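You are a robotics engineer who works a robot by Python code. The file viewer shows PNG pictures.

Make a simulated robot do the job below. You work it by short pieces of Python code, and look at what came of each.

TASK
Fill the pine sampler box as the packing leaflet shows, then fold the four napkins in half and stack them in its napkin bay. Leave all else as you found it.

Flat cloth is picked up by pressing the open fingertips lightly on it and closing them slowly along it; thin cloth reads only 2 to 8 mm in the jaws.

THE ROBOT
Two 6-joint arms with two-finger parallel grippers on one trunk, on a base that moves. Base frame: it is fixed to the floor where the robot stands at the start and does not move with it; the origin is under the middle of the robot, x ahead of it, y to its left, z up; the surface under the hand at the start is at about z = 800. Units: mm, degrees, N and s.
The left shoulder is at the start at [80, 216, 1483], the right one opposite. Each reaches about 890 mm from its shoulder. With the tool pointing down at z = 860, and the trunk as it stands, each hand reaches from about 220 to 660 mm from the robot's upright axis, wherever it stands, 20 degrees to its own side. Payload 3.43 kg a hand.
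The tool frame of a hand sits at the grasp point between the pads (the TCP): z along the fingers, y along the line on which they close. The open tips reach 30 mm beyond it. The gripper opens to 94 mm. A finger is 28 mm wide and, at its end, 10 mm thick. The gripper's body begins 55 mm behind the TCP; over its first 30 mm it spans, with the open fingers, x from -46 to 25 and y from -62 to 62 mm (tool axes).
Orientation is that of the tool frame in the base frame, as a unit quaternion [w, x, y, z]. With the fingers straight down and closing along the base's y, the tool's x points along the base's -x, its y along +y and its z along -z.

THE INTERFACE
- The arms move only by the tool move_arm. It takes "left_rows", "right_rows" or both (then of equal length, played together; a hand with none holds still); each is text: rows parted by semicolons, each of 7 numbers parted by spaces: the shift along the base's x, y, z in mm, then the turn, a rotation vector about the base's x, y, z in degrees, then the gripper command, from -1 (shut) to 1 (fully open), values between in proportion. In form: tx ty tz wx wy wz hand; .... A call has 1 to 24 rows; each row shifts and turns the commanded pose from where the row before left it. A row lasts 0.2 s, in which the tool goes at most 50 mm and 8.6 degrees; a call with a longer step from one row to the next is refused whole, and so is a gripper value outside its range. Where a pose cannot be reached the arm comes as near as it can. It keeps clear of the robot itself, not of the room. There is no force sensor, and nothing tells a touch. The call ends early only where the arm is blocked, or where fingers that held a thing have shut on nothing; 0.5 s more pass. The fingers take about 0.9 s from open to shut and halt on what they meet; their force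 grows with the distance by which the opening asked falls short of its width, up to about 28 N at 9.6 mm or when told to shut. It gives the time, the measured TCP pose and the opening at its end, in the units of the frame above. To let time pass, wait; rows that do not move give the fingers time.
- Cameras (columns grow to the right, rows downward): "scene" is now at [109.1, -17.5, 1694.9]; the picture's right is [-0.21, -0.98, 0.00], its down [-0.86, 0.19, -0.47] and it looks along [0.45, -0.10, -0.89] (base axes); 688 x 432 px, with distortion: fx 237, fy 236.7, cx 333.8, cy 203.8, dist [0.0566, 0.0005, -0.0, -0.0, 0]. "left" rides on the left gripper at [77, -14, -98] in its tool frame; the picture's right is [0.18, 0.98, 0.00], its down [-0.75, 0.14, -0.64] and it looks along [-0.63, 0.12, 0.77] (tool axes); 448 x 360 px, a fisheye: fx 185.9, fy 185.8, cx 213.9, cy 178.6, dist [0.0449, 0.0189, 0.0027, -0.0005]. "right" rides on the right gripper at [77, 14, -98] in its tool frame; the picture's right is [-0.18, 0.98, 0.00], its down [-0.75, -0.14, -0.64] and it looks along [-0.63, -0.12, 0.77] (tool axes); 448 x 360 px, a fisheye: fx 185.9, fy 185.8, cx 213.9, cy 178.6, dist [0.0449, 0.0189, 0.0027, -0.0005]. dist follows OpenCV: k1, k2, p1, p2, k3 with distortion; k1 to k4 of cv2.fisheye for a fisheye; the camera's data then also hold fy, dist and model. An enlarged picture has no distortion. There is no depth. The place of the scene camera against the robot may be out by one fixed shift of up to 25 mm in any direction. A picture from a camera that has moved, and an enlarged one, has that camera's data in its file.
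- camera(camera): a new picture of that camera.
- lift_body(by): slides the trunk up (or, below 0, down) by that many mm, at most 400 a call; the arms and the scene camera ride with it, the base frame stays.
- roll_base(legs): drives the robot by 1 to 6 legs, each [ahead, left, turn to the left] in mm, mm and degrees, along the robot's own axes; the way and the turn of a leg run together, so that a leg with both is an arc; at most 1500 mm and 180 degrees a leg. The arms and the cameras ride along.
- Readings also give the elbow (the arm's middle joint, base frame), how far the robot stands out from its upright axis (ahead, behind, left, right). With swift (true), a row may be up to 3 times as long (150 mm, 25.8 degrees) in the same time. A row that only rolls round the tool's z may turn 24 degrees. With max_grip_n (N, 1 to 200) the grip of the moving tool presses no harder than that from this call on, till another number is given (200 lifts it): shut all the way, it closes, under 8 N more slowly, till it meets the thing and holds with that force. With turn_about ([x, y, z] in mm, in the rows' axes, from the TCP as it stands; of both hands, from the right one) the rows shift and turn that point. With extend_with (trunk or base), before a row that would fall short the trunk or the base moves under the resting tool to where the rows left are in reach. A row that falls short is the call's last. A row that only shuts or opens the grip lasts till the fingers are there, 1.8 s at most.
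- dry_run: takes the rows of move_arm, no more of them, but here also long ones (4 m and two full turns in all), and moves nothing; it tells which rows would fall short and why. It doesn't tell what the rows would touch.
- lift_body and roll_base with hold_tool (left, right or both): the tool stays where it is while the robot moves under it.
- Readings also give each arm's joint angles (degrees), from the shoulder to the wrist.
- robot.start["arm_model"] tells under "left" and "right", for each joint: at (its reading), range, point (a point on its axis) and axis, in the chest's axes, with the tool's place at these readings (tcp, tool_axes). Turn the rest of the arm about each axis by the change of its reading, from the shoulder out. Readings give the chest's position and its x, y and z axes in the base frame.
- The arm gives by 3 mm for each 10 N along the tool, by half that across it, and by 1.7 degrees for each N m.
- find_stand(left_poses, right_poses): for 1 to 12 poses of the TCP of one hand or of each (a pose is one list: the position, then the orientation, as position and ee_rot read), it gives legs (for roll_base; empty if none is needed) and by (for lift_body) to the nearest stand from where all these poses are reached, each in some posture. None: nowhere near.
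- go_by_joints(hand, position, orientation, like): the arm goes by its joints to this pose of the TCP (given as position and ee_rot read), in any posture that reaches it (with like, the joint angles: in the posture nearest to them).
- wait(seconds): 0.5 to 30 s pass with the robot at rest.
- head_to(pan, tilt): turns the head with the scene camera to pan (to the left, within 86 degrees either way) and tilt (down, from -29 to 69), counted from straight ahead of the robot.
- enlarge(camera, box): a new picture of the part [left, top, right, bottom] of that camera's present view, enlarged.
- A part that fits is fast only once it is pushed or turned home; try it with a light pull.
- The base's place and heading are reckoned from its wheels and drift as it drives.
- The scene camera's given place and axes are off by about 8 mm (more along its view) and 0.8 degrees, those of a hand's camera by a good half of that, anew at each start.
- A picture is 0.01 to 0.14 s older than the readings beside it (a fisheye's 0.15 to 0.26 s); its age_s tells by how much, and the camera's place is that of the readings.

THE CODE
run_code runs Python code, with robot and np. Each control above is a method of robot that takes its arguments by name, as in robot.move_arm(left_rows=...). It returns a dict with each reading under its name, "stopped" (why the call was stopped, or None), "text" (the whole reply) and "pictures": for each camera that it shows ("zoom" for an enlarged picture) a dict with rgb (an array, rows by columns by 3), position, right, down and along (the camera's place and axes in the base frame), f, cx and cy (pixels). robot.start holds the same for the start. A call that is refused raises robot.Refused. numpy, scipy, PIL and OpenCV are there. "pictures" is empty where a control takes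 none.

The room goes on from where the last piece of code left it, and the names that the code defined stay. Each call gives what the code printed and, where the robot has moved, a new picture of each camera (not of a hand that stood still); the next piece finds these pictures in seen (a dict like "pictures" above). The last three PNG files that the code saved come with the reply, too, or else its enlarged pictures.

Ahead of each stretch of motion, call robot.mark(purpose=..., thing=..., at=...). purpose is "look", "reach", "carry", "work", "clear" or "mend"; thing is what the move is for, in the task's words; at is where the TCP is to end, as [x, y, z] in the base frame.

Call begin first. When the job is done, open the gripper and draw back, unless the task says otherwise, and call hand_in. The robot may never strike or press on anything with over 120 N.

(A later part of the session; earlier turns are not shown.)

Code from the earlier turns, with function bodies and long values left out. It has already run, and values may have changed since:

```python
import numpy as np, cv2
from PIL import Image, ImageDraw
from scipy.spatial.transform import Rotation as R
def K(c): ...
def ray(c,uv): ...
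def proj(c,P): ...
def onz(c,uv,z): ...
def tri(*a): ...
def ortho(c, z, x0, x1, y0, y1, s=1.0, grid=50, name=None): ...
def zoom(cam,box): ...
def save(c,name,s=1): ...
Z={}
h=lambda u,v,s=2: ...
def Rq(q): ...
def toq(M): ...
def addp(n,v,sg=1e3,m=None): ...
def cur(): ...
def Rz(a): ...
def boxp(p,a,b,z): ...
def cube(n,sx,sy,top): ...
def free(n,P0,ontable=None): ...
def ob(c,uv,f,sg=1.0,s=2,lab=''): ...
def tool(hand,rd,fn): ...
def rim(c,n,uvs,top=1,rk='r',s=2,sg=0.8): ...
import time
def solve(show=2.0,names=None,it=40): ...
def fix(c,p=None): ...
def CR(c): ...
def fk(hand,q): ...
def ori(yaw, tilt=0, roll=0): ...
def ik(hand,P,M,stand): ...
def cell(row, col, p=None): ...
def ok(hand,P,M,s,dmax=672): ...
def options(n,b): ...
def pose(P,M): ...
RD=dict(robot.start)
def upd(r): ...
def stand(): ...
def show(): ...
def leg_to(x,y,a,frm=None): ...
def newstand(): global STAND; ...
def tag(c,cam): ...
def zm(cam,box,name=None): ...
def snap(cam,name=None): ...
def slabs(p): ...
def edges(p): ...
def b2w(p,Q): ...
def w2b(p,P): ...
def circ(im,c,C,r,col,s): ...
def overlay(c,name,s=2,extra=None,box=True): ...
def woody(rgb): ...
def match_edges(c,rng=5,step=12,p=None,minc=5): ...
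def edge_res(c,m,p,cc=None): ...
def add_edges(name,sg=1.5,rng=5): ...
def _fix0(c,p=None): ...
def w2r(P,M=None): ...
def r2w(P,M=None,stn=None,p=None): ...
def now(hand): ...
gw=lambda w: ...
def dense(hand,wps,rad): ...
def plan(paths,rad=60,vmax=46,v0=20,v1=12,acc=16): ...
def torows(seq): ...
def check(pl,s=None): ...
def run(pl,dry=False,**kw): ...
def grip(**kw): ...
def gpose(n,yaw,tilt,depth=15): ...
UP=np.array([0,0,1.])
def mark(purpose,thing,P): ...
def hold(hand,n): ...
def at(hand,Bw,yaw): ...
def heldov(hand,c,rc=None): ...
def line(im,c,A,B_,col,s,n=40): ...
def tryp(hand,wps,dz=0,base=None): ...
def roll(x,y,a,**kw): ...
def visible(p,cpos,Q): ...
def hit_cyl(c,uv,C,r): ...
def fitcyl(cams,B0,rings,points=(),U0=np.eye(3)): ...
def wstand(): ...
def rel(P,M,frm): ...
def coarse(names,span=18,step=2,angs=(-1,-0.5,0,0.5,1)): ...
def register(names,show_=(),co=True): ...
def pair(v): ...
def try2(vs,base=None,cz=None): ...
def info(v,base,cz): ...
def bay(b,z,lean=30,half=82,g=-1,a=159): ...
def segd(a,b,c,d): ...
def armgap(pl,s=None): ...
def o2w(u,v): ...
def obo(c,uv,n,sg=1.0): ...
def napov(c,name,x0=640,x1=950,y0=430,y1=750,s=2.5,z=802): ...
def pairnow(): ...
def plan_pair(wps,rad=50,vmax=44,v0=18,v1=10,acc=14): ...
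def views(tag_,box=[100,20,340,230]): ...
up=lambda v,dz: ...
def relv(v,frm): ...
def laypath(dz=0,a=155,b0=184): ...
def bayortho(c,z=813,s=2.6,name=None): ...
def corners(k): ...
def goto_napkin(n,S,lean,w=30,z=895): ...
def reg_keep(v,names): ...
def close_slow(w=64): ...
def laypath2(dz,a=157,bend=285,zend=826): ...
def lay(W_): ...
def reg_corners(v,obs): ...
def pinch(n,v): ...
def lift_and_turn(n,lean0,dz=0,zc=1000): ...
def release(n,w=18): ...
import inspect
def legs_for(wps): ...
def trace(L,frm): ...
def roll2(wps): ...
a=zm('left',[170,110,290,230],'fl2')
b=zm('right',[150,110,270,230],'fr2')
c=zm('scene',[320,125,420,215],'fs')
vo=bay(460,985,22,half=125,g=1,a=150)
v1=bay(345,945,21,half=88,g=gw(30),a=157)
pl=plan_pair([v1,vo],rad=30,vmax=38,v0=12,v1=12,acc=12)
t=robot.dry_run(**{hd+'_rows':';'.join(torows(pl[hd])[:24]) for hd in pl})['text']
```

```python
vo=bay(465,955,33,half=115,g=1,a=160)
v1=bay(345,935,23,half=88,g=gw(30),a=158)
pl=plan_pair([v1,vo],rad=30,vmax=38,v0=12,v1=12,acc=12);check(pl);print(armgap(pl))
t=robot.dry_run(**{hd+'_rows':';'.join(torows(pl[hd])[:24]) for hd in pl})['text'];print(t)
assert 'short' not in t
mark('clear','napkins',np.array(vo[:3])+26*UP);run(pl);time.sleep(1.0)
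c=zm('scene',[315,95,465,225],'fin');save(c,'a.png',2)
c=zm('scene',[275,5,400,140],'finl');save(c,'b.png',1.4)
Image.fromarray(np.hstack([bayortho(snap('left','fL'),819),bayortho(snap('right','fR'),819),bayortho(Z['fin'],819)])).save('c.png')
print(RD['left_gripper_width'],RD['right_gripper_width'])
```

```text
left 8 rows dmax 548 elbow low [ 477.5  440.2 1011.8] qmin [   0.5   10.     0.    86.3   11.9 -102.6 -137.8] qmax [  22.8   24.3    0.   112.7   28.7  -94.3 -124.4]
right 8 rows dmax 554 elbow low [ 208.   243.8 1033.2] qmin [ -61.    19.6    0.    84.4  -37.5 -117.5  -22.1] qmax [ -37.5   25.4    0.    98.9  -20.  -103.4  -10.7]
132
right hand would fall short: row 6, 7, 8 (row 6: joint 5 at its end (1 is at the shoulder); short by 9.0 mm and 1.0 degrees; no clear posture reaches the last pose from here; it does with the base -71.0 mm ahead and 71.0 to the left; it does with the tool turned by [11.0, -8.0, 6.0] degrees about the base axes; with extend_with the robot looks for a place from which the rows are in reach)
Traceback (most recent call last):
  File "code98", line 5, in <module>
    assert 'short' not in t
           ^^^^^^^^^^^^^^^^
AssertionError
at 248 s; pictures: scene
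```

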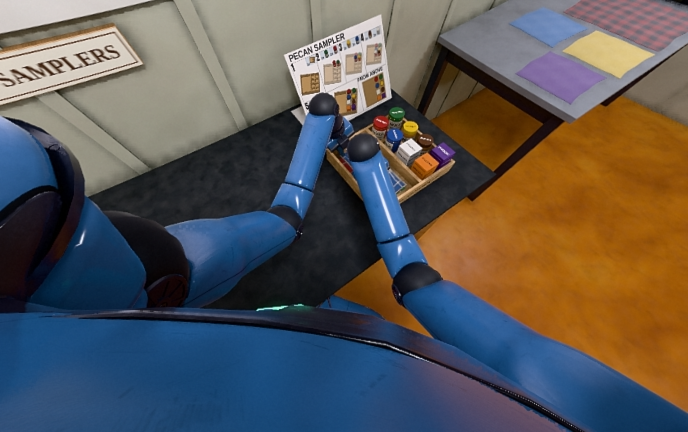

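```python
def leanto(M,az,ang):
    z=np.array([np.cos(np.radians(az))*np.sin(np.radians(ang)),np.sin(np.radians(az))*np.sin(np.radians(ang)),-np.cos(np.radians(ang))])
    ax=np.cross(M[:,2],z);return R.from_rotvec(ax/np.linalg.norm(ax)*np.arcsin(np.linalg.norm(ax))).as_matrix()@M
Pl,Ml=now('left');Pr,Mr=now('right')
W={'left':[(Pl+[-3,20,45],Ml,gw(30)),(np.array([700,250,1000.]),leanto(Ml,-60,25),1)],
   'right':[(Pr+[-8,15,45],leanto(Mr,-70,22),gw(30)),(np.array([410,-10,1000.]),leanto(Rz(-20)@Mr,-45,30),1)]}
pl=plan(W);check(pl);print(armgap(pl))
t=robot.dry_run(**{hd+'_rows':';'.join(torows(pl[hd])[:24]) for hd in pl})['text'];print(t)
for hd in pl: print(hd,[np.round(P+30*M[:,2]).tolist() for P,M,g in pl[hd]])
```

```text
left 8 rows dmax 548 elbow low [ 431.9  456.5 1001.6] qmin [   0.5    2.4    0.    86.3   10.8 -108.7 -133.7] qmax [  14.8   24.3    0.   129.4   12.1  -94.3 -124.2]
right 8 rows dmax 554 elbow low [  90.5  193.8 1000.5] qmin [ -37.9    1.     0.    84.4  -20.  -106.6  -23.5] qmax [ -18.5   25.4    0.   129.3   -7.2 -100.9  -22.1]
132
every row is in reach
left [[730.0, 51.0, 904.0], [729.0, 58.0, 919.0], [726.0, 78.0, 940.0], [721.0, 115.0, 955.0], [717.0, 154.0, 961.0], [713.0, 187.0, 965.0], [710.0, 212.0, 969.0], [708.0, 229.0, 971.0], [706.0, 239.0, 973.0]]
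right [[567.0, 38.0, 903.0], [565.0, 43.0, 918.0], [553.0, 44.0, 939.0], [524.0, 33.0, 954.0], [492.0, 17.0, 961.0], [464.0, 2.0, 966.0], [443.0, -9.0, 970.0], [429.0, -16.0, 972.0], [421.0, -21.0, 974.0]]
at 248 s; pictures: scene
```

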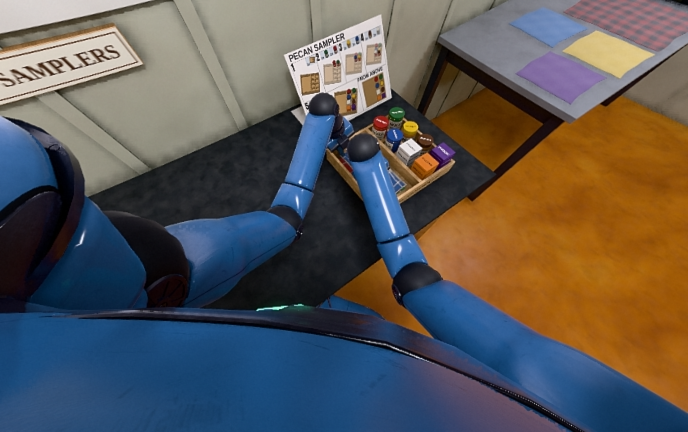

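```python
mark('clear','napkins',np.array([700,250,1000.]));run(pl);time.sleep(1.0)
c=zm('scene',[315,95,465,225],'fin');save(c,'a.png',2)
c=zm('scene',[275,5,400,140],'finl');save(c,'b.png',1.4)
Image.fromarray(np.hstack([bayortho(snap('left','fL'),819),bayortho(snap('right','fR'),819),bayortho(Z['fin'],819)])).save('c.png')
print(RD['left_gripper_width'],RD['right_gripper_width'])
```

```text
left at [ 700.3  250.1 1000. ] err [ 0.3  0.1 -0. ] rot [-0.4 -0.   0.1] w 93.6
right at [ 409.6   -9.2 1000.5] err [-0.4  0.8  0.5] rot [ 0.4 -0.2  0. ] w 94.1
93.6 94.1
at 250 s; pictures: scene, right, left, a.png, b.png, c.png
```

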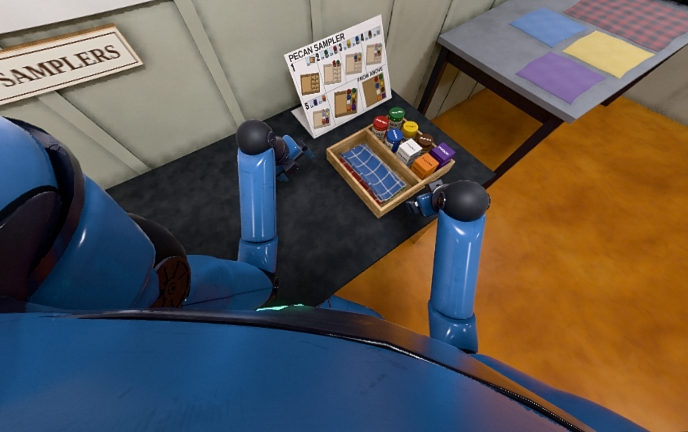

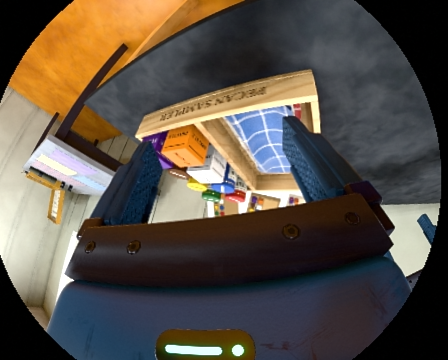

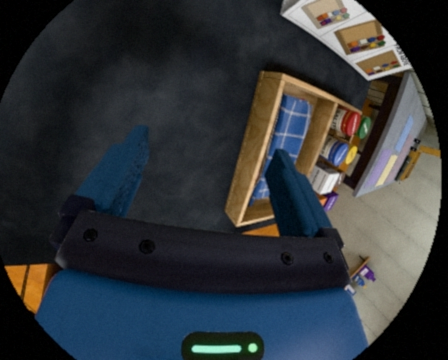

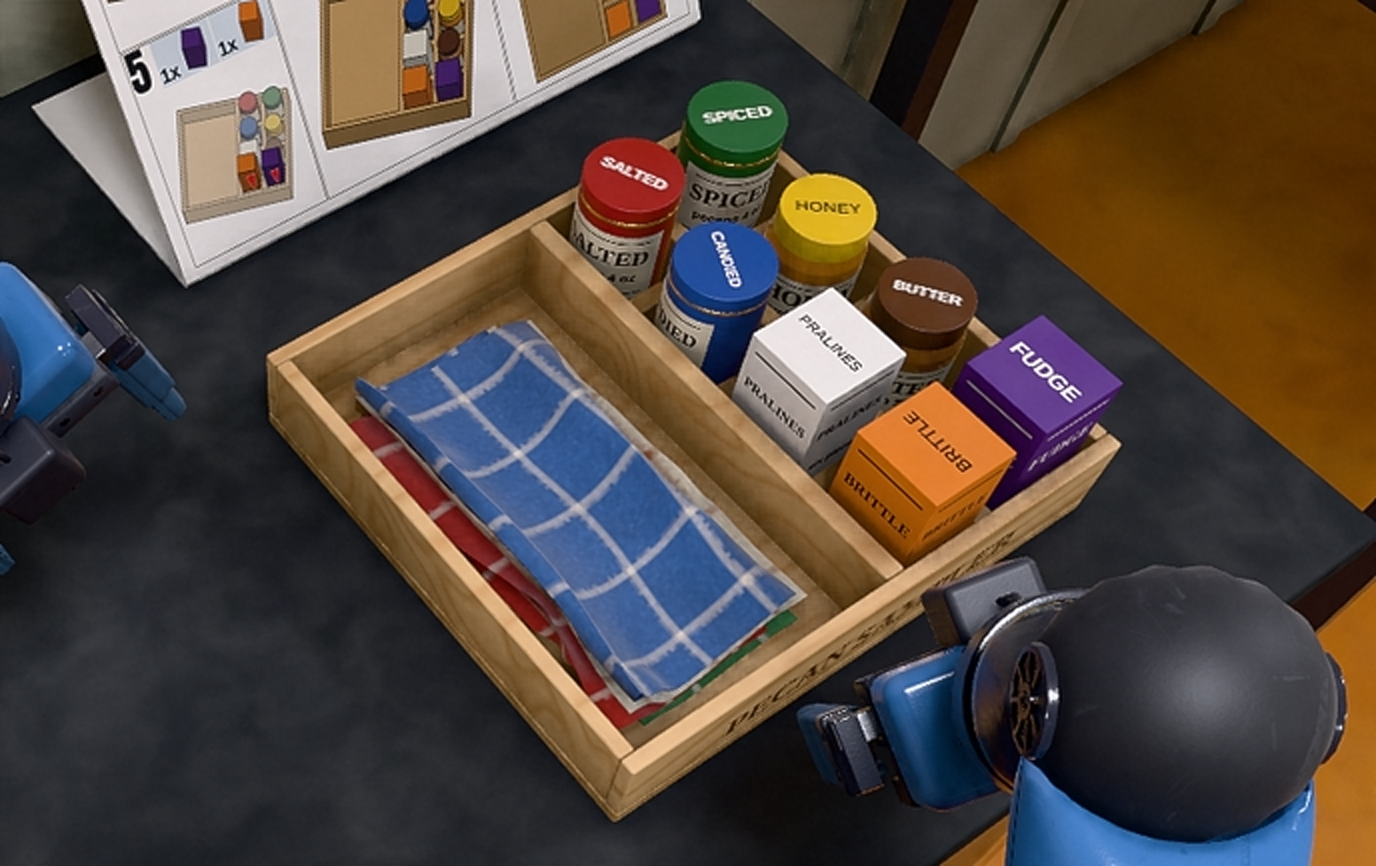

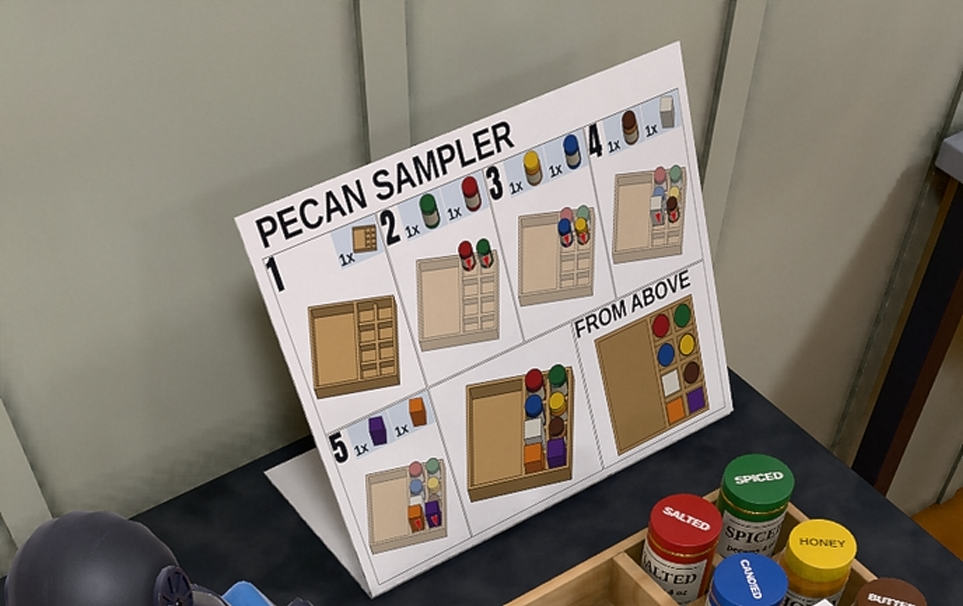

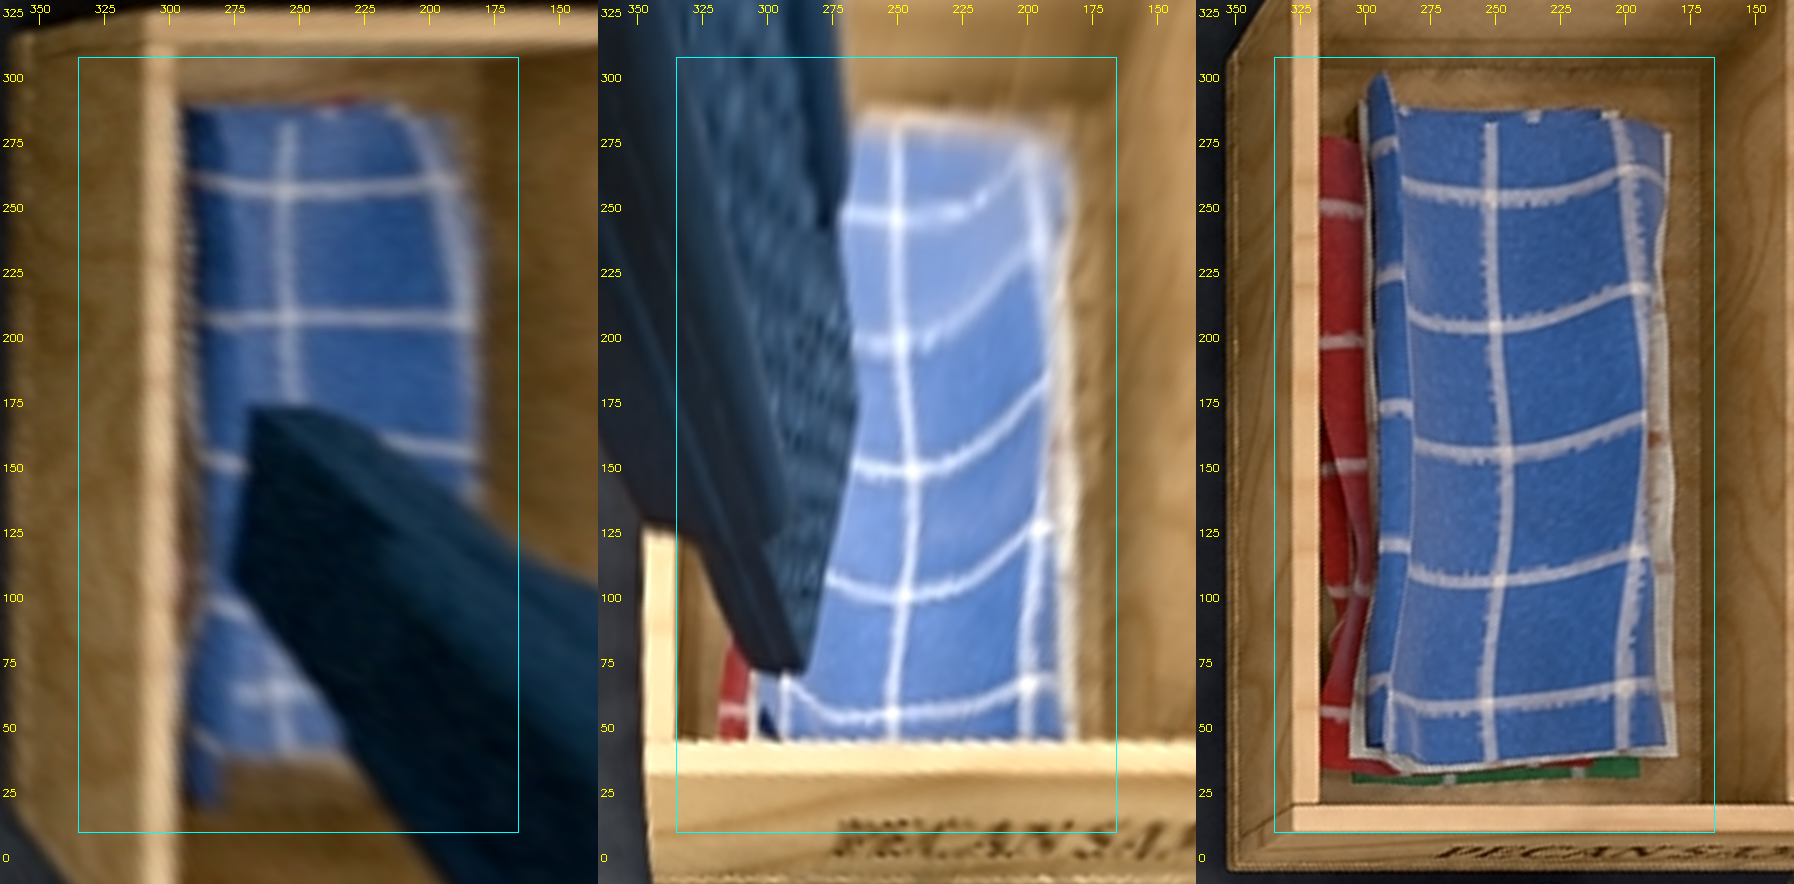

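```python
c=zm('scene',[335,138,410,208],'fz');Image.fromarray(cv2.resize(c['rgb'],None,fx=2,fy=2,interpolation=cv2.INTER_CUBIC)).save('a.png')
a=zm('right',[218,100,298,180],'frz');b=zm('left',[250,85,330,165],'flz')
Image.fromarray(np.hstack([cv2.resize(x['rgb'],(760,760),interpolation=cv2.INTER_CUBIC) for x in (a,b)])).save('b.png')
print(c['rgb'].shape,a['rgb'].shape)
```

```text
(433, 688, 3) (448, 448, 3)
at 250 s; pictures: a.png, b.png
```

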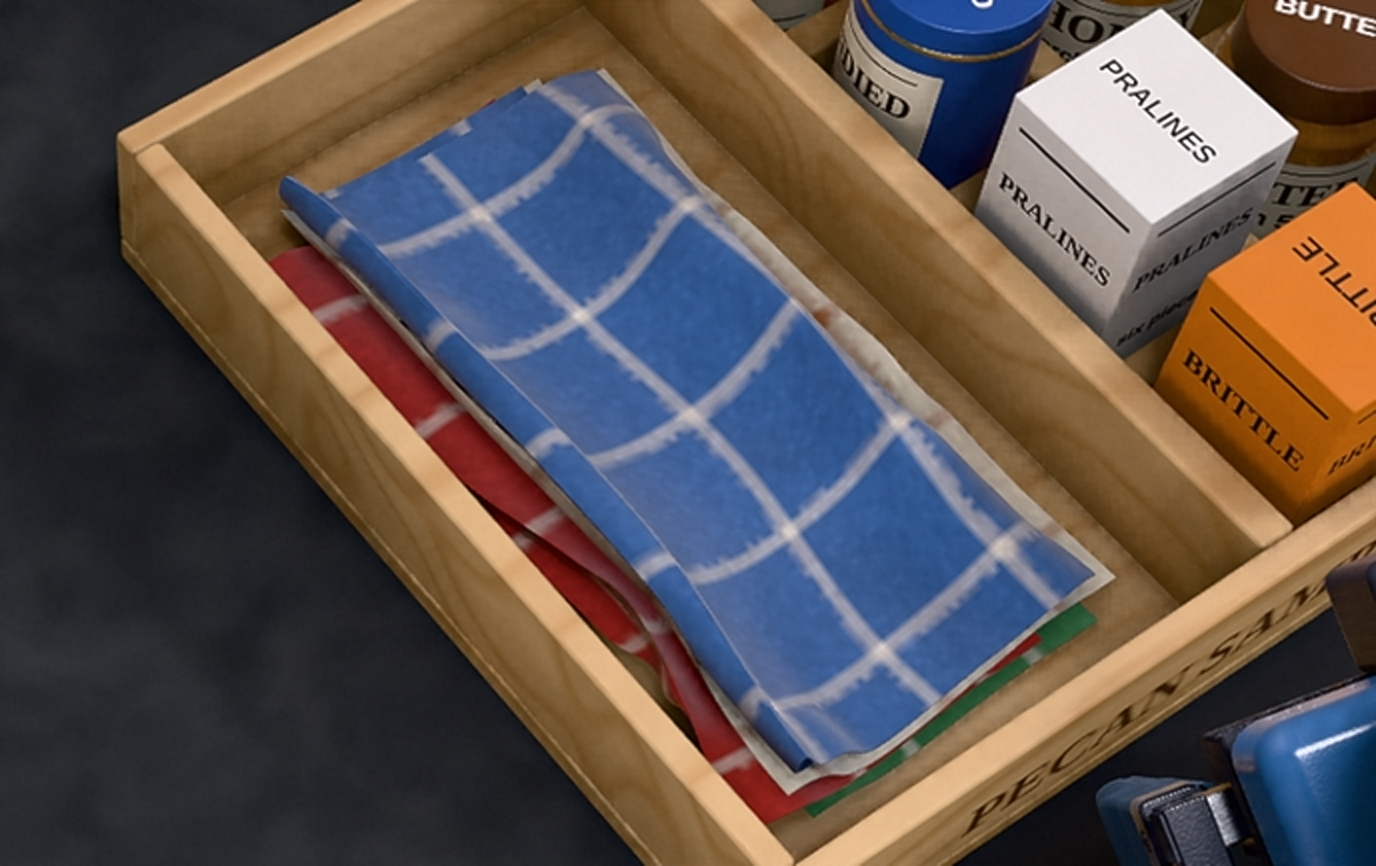

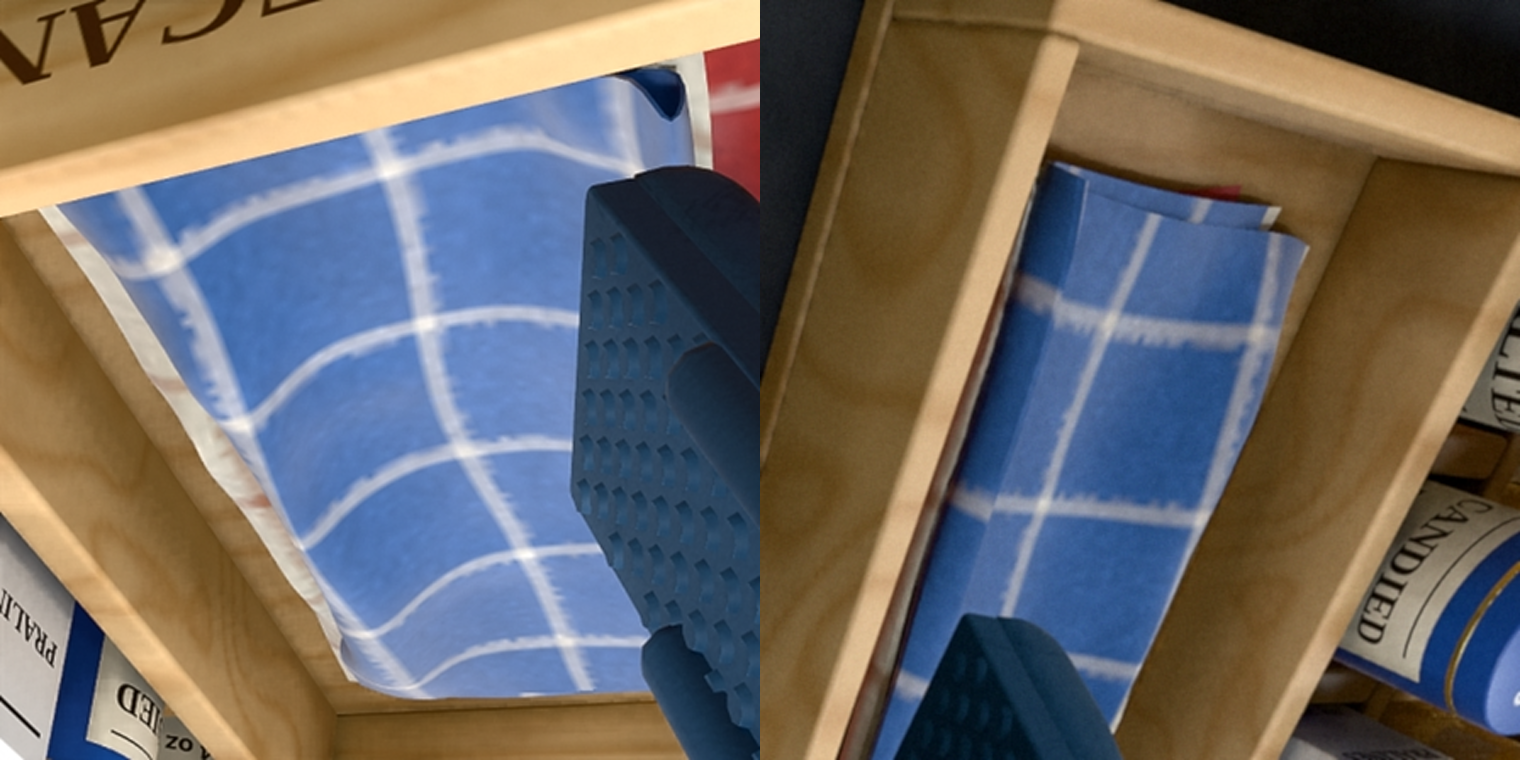

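```python
import linecache
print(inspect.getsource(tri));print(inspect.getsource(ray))
S={'c2r1':(482,214),'c2r2':(581,316),'c2r3':(691,417),'c2r4':(789,530),'c2r5':(881,650),'c1r1':(590,122),'c1r2':(688,208),'c1r3':(795,305),'c1r4':(900,423),'c1r5':(1005,546),'topF':(597,72),'botF':(530,88),'foldF':(286,180),'foldN':(806,765)}
Rr={'c2r5':(390,168),'c2r4':(426,325),'c2r3':(462,449),'c2r2':(527,553),'c2r1':(563,640),'c1r5':(160,264),'c1r4':(243,428),'c1r3':(305,545),'c1r2':(363,634),'c1r1':(408,686),'foldN':(674,120)}
Ll={'c2r1':(350,327),'c2r2':(282,505),'c1r1':(500,337),'c1r2':(438,518),'topF':(543,245),'botF':(512,207),'foldF':(297,164)}
def tr(obs):
    A=np.zeros((3,3));b=np.zeros(3);rs=[]
    for c,uv in obs:
        cc=fix(c);d=np.array(cc['along'])+np.array(cc['right'])*(uv[0]-cc['cx'])/cc['f']+np.array(cc['down'])*(uv[1]-cc['cy'])/cc['f'];d/=np.linalg.norm(d);o=np.array(cc['position']);M=np.eye(3)-np.outer(d,d);A+=M;b+=M@o;rs.append((M,o))
    X=np.linalg.solve(A,b);return X,max(np.linalg.norm(M@(X-o)) for M,o in rs)
for k in S:
    obs=[(Z['fz'],np.array(S[k])/2)]+([(Z['frz'],np.array(Rr[k])*448/760)] if k in Rr else [])+([(Z['flz'],np.array(Ll[k])*448/760)] if k in Ll else [])
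    X,e=tr(obs);print(k,w2b(cur(),X)[:2].round(1),round(X[2],1),round(e,1))
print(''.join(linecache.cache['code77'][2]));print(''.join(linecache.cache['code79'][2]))
Image.fromarray(np.hstack([bayortho(Z['lp11'],816),bayortho(Z['rp11'],816),bayortho(Z['lp14'],819),bayortho(Z['rp14'],819)])).save('a.png')
```

```text
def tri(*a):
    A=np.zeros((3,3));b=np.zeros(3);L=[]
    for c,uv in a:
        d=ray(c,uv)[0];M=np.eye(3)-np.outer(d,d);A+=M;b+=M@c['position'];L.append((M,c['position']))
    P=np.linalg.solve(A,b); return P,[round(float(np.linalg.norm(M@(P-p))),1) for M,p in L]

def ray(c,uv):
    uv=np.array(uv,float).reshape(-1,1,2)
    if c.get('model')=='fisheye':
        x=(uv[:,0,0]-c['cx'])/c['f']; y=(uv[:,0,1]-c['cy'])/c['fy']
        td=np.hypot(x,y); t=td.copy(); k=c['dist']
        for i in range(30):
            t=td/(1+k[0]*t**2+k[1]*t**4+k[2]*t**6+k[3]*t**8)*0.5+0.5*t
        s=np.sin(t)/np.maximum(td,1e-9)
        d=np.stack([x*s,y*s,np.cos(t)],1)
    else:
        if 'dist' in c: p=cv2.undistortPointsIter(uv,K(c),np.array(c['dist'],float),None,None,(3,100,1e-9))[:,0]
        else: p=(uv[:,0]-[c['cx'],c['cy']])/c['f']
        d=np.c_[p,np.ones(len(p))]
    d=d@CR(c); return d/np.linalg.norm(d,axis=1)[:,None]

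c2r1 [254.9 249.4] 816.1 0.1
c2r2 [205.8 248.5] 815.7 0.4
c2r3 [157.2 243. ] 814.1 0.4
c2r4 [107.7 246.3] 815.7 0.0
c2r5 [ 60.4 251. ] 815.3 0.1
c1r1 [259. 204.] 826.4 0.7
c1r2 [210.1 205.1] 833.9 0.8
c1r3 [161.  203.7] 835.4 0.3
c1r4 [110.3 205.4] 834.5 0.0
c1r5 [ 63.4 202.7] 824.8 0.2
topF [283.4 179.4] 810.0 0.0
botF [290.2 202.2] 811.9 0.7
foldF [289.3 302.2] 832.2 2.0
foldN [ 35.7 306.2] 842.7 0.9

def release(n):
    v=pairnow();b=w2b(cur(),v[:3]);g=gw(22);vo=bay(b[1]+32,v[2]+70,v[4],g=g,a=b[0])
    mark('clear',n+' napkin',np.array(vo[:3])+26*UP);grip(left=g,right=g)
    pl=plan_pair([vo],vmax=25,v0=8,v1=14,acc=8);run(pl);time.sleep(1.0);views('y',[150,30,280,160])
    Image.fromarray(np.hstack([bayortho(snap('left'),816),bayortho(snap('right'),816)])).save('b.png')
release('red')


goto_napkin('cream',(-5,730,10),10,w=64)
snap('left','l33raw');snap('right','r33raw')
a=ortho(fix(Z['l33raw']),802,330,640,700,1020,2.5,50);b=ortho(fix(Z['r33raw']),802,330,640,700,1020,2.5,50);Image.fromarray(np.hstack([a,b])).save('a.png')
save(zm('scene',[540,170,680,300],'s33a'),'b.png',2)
at 250 s; pictures: none, as the robot has not moved
```

```python
im=np.hstack([bayortho(Z['lp11'],816),bayortho(Z['rp11'],816)]);Image.fromarray(im).save('e1.png')
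im=np.hstack([bayortho(Z['lp14'],816),bayortho(Z['rp14'],816),bayortho(Z['s35a'],816)]);Image.fromarray(im).save('e2.png')
save(Z['s35a'],'e3.png',2)
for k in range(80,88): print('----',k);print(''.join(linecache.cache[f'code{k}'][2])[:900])
```

```text
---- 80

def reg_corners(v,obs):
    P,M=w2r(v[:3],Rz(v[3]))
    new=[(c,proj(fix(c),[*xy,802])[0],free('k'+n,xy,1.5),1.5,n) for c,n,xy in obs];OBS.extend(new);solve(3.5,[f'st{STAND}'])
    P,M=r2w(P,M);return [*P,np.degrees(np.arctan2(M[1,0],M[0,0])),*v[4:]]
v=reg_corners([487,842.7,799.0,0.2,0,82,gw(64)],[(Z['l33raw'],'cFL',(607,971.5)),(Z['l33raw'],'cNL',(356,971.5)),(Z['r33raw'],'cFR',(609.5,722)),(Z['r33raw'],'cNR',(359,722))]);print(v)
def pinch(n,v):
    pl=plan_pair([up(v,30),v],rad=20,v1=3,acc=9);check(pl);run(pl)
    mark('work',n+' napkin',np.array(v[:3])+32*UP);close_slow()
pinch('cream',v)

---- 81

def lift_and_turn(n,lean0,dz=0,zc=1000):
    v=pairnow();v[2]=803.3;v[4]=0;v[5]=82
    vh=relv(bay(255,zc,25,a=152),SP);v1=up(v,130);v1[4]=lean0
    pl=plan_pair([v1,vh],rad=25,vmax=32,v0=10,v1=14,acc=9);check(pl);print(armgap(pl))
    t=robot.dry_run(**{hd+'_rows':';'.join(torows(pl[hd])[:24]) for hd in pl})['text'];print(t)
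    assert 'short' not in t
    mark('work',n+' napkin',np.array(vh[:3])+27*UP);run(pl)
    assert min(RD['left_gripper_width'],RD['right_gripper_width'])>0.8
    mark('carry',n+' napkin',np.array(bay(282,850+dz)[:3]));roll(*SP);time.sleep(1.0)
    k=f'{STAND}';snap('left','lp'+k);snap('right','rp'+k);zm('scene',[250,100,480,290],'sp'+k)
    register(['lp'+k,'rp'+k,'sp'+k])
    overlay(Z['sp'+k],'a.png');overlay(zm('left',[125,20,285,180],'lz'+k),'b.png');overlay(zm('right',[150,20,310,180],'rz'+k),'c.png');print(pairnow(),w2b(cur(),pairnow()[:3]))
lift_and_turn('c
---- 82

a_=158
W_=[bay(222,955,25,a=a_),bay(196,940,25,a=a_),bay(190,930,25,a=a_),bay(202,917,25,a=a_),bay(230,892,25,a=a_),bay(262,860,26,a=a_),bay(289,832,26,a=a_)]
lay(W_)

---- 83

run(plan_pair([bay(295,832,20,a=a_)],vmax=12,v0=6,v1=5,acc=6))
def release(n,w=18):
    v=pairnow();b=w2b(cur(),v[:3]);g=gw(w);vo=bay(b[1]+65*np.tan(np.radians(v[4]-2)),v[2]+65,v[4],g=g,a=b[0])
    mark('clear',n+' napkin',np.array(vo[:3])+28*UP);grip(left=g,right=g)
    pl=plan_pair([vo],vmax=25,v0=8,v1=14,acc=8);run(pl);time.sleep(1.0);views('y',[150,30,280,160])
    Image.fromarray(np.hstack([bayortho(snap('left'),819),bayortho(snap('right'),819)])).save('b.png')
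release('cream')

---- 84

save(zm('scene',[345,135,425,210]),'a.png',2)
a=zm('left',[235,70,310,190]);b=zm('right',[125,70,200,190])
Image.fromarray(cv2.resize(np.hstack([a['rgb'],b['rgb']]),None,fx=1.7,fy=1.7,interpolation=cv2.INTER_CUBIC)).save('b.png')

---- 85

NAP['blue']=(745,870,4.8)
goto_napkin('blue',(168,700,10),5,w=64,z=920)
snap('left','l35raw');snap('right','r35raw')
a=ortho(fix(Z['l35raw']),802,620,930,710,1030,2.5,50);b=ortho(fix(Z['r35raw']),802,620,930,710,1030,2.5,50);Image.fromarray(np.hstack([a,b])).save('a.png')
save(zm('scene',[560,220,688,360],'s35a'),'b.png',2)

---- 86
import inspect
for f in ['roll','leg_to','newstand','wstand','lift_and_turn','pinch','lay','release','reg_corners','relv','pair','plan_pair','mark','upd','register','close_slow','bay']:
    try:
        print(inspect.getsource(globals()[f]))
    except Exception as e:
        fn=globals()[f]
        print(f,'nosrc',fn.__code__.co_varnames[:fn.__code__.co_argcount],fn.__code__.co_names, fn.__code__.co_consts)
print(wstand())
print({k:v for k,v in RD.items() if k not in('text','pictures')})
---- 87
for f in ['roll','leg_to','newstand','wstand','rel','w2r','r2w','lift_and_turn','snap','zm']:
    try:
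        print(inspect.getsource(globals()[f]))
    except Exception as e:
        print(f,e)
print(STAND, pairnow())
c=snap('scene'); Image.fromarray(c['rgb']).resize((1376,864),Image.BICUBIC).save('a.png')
at 250 s; pictures: e1.png, e2.png, e3.png
```

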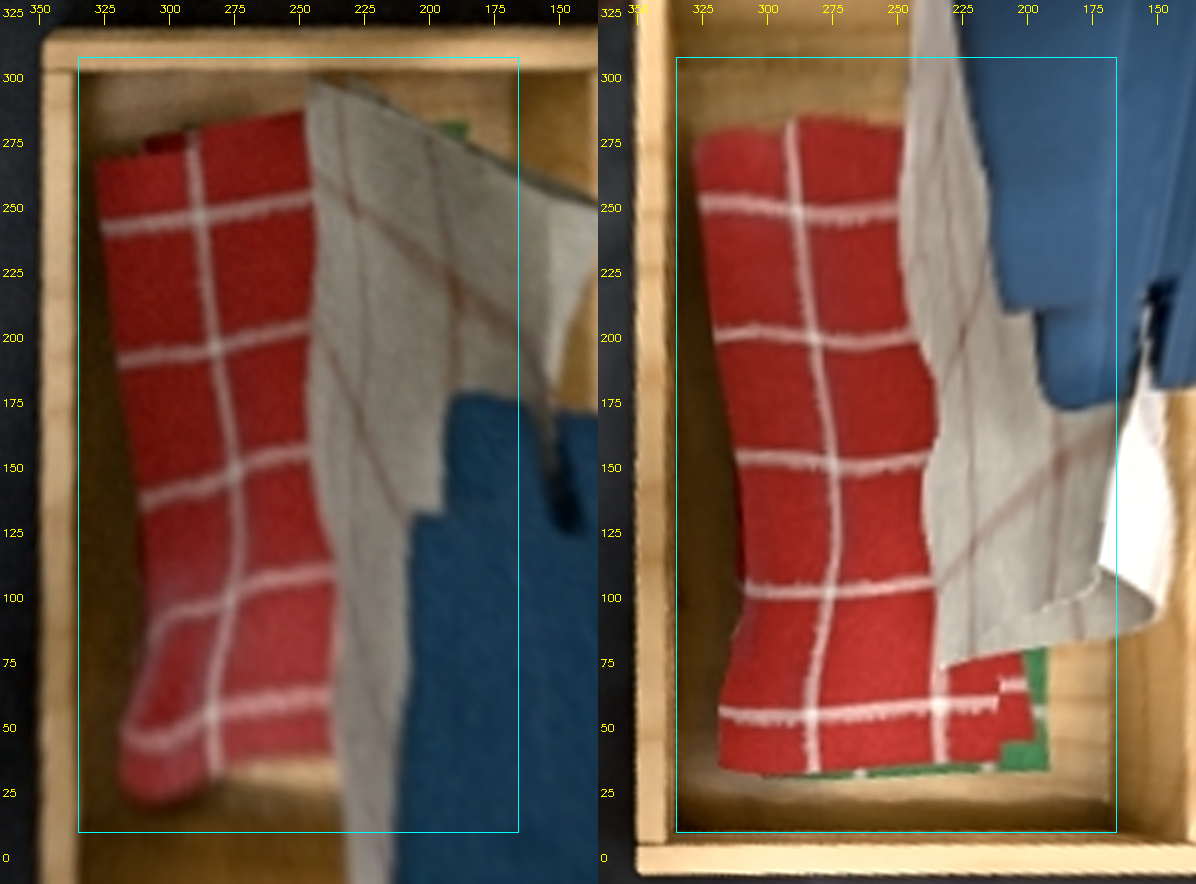

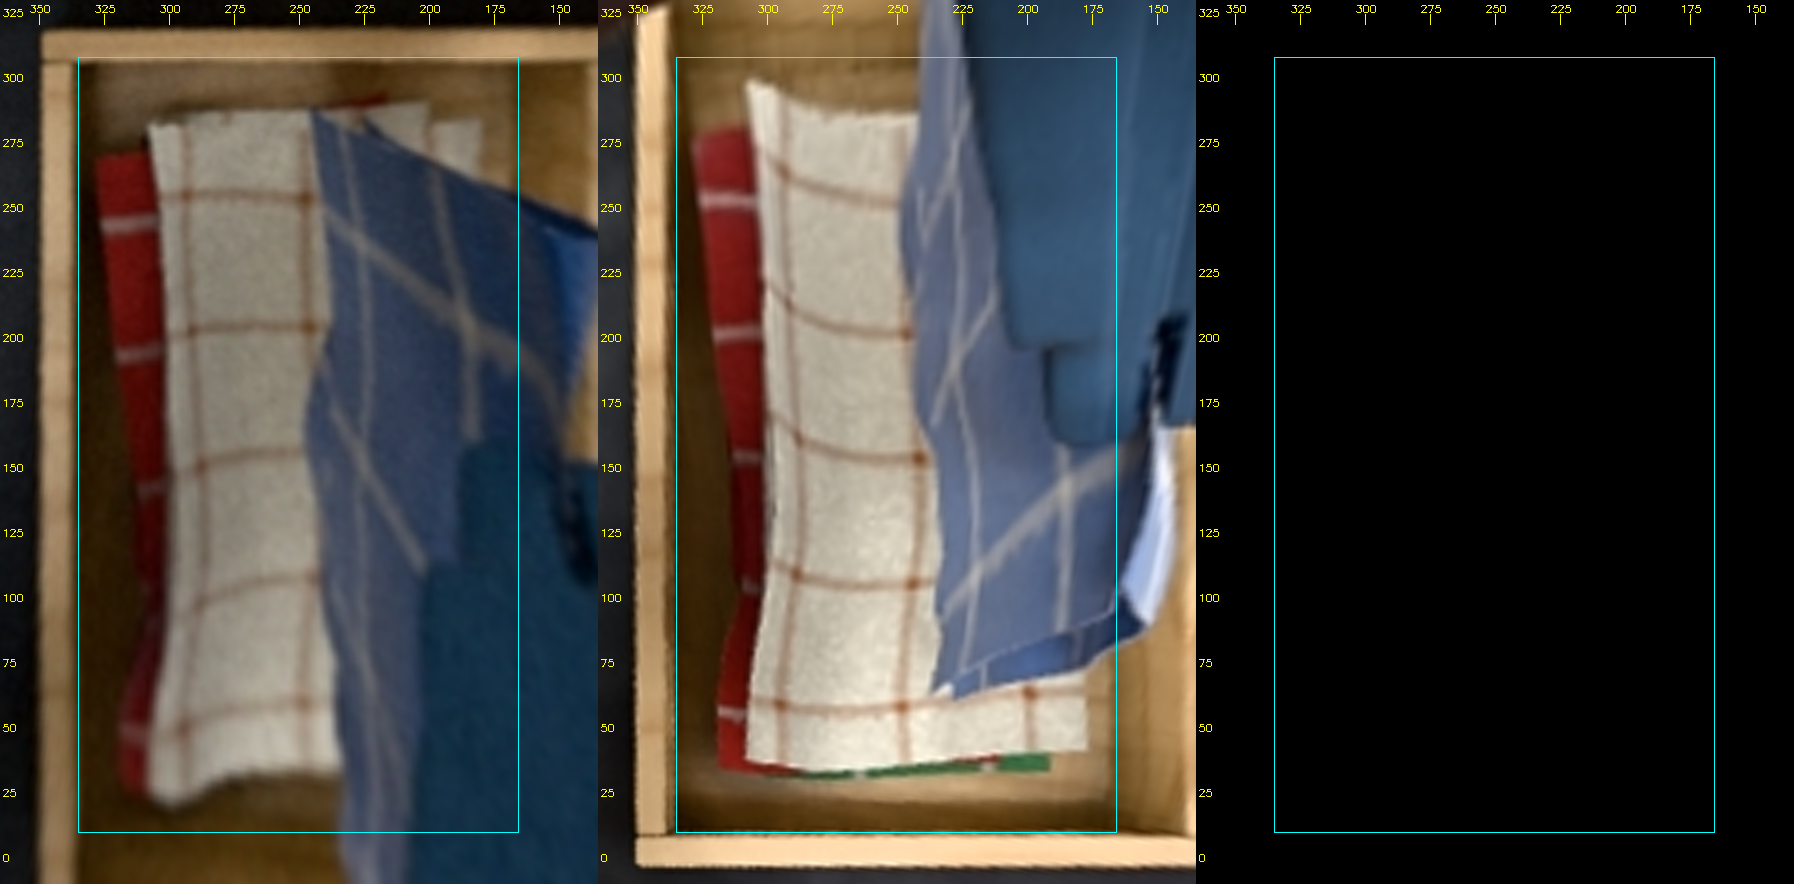

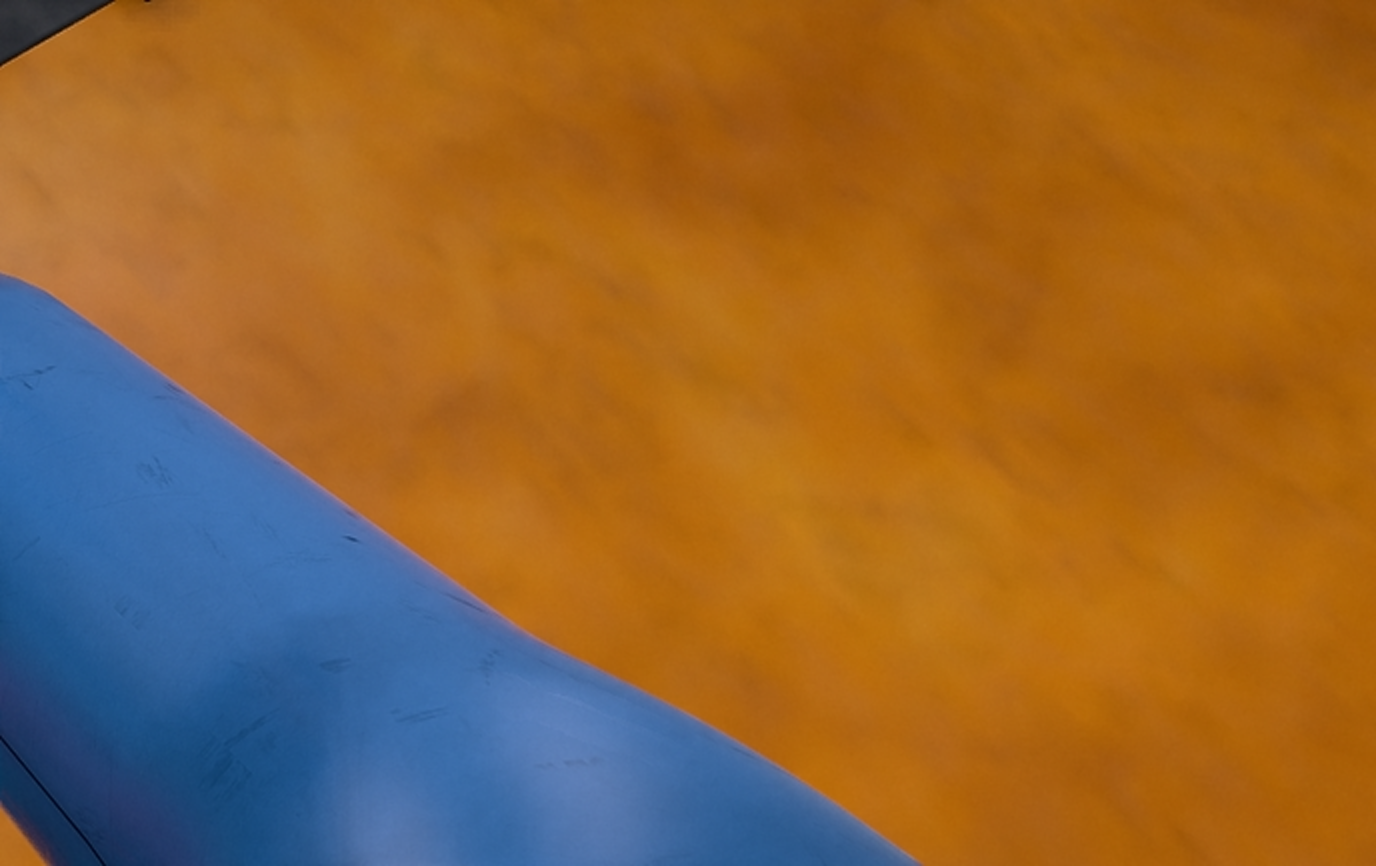

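```python
c1=zm('scene',[362,180,392,205],'n1');c2=zm('scene',[337,148,367,173],'n2');c3=zm('right',[270,98,300,128],'n3')
save(c1,'e1.png',2);save(c2,'e2.png',2)
Image.fromarray(np.hstack([cv2.resize(x['rgb'],(896,896),interpolation=cv2.INTER_CUBIC) for x in (c3,Z['fr'])])).save('e3.png')
```

```text
at 250 s; pictures: e1.png, e2.png, e3.png
```

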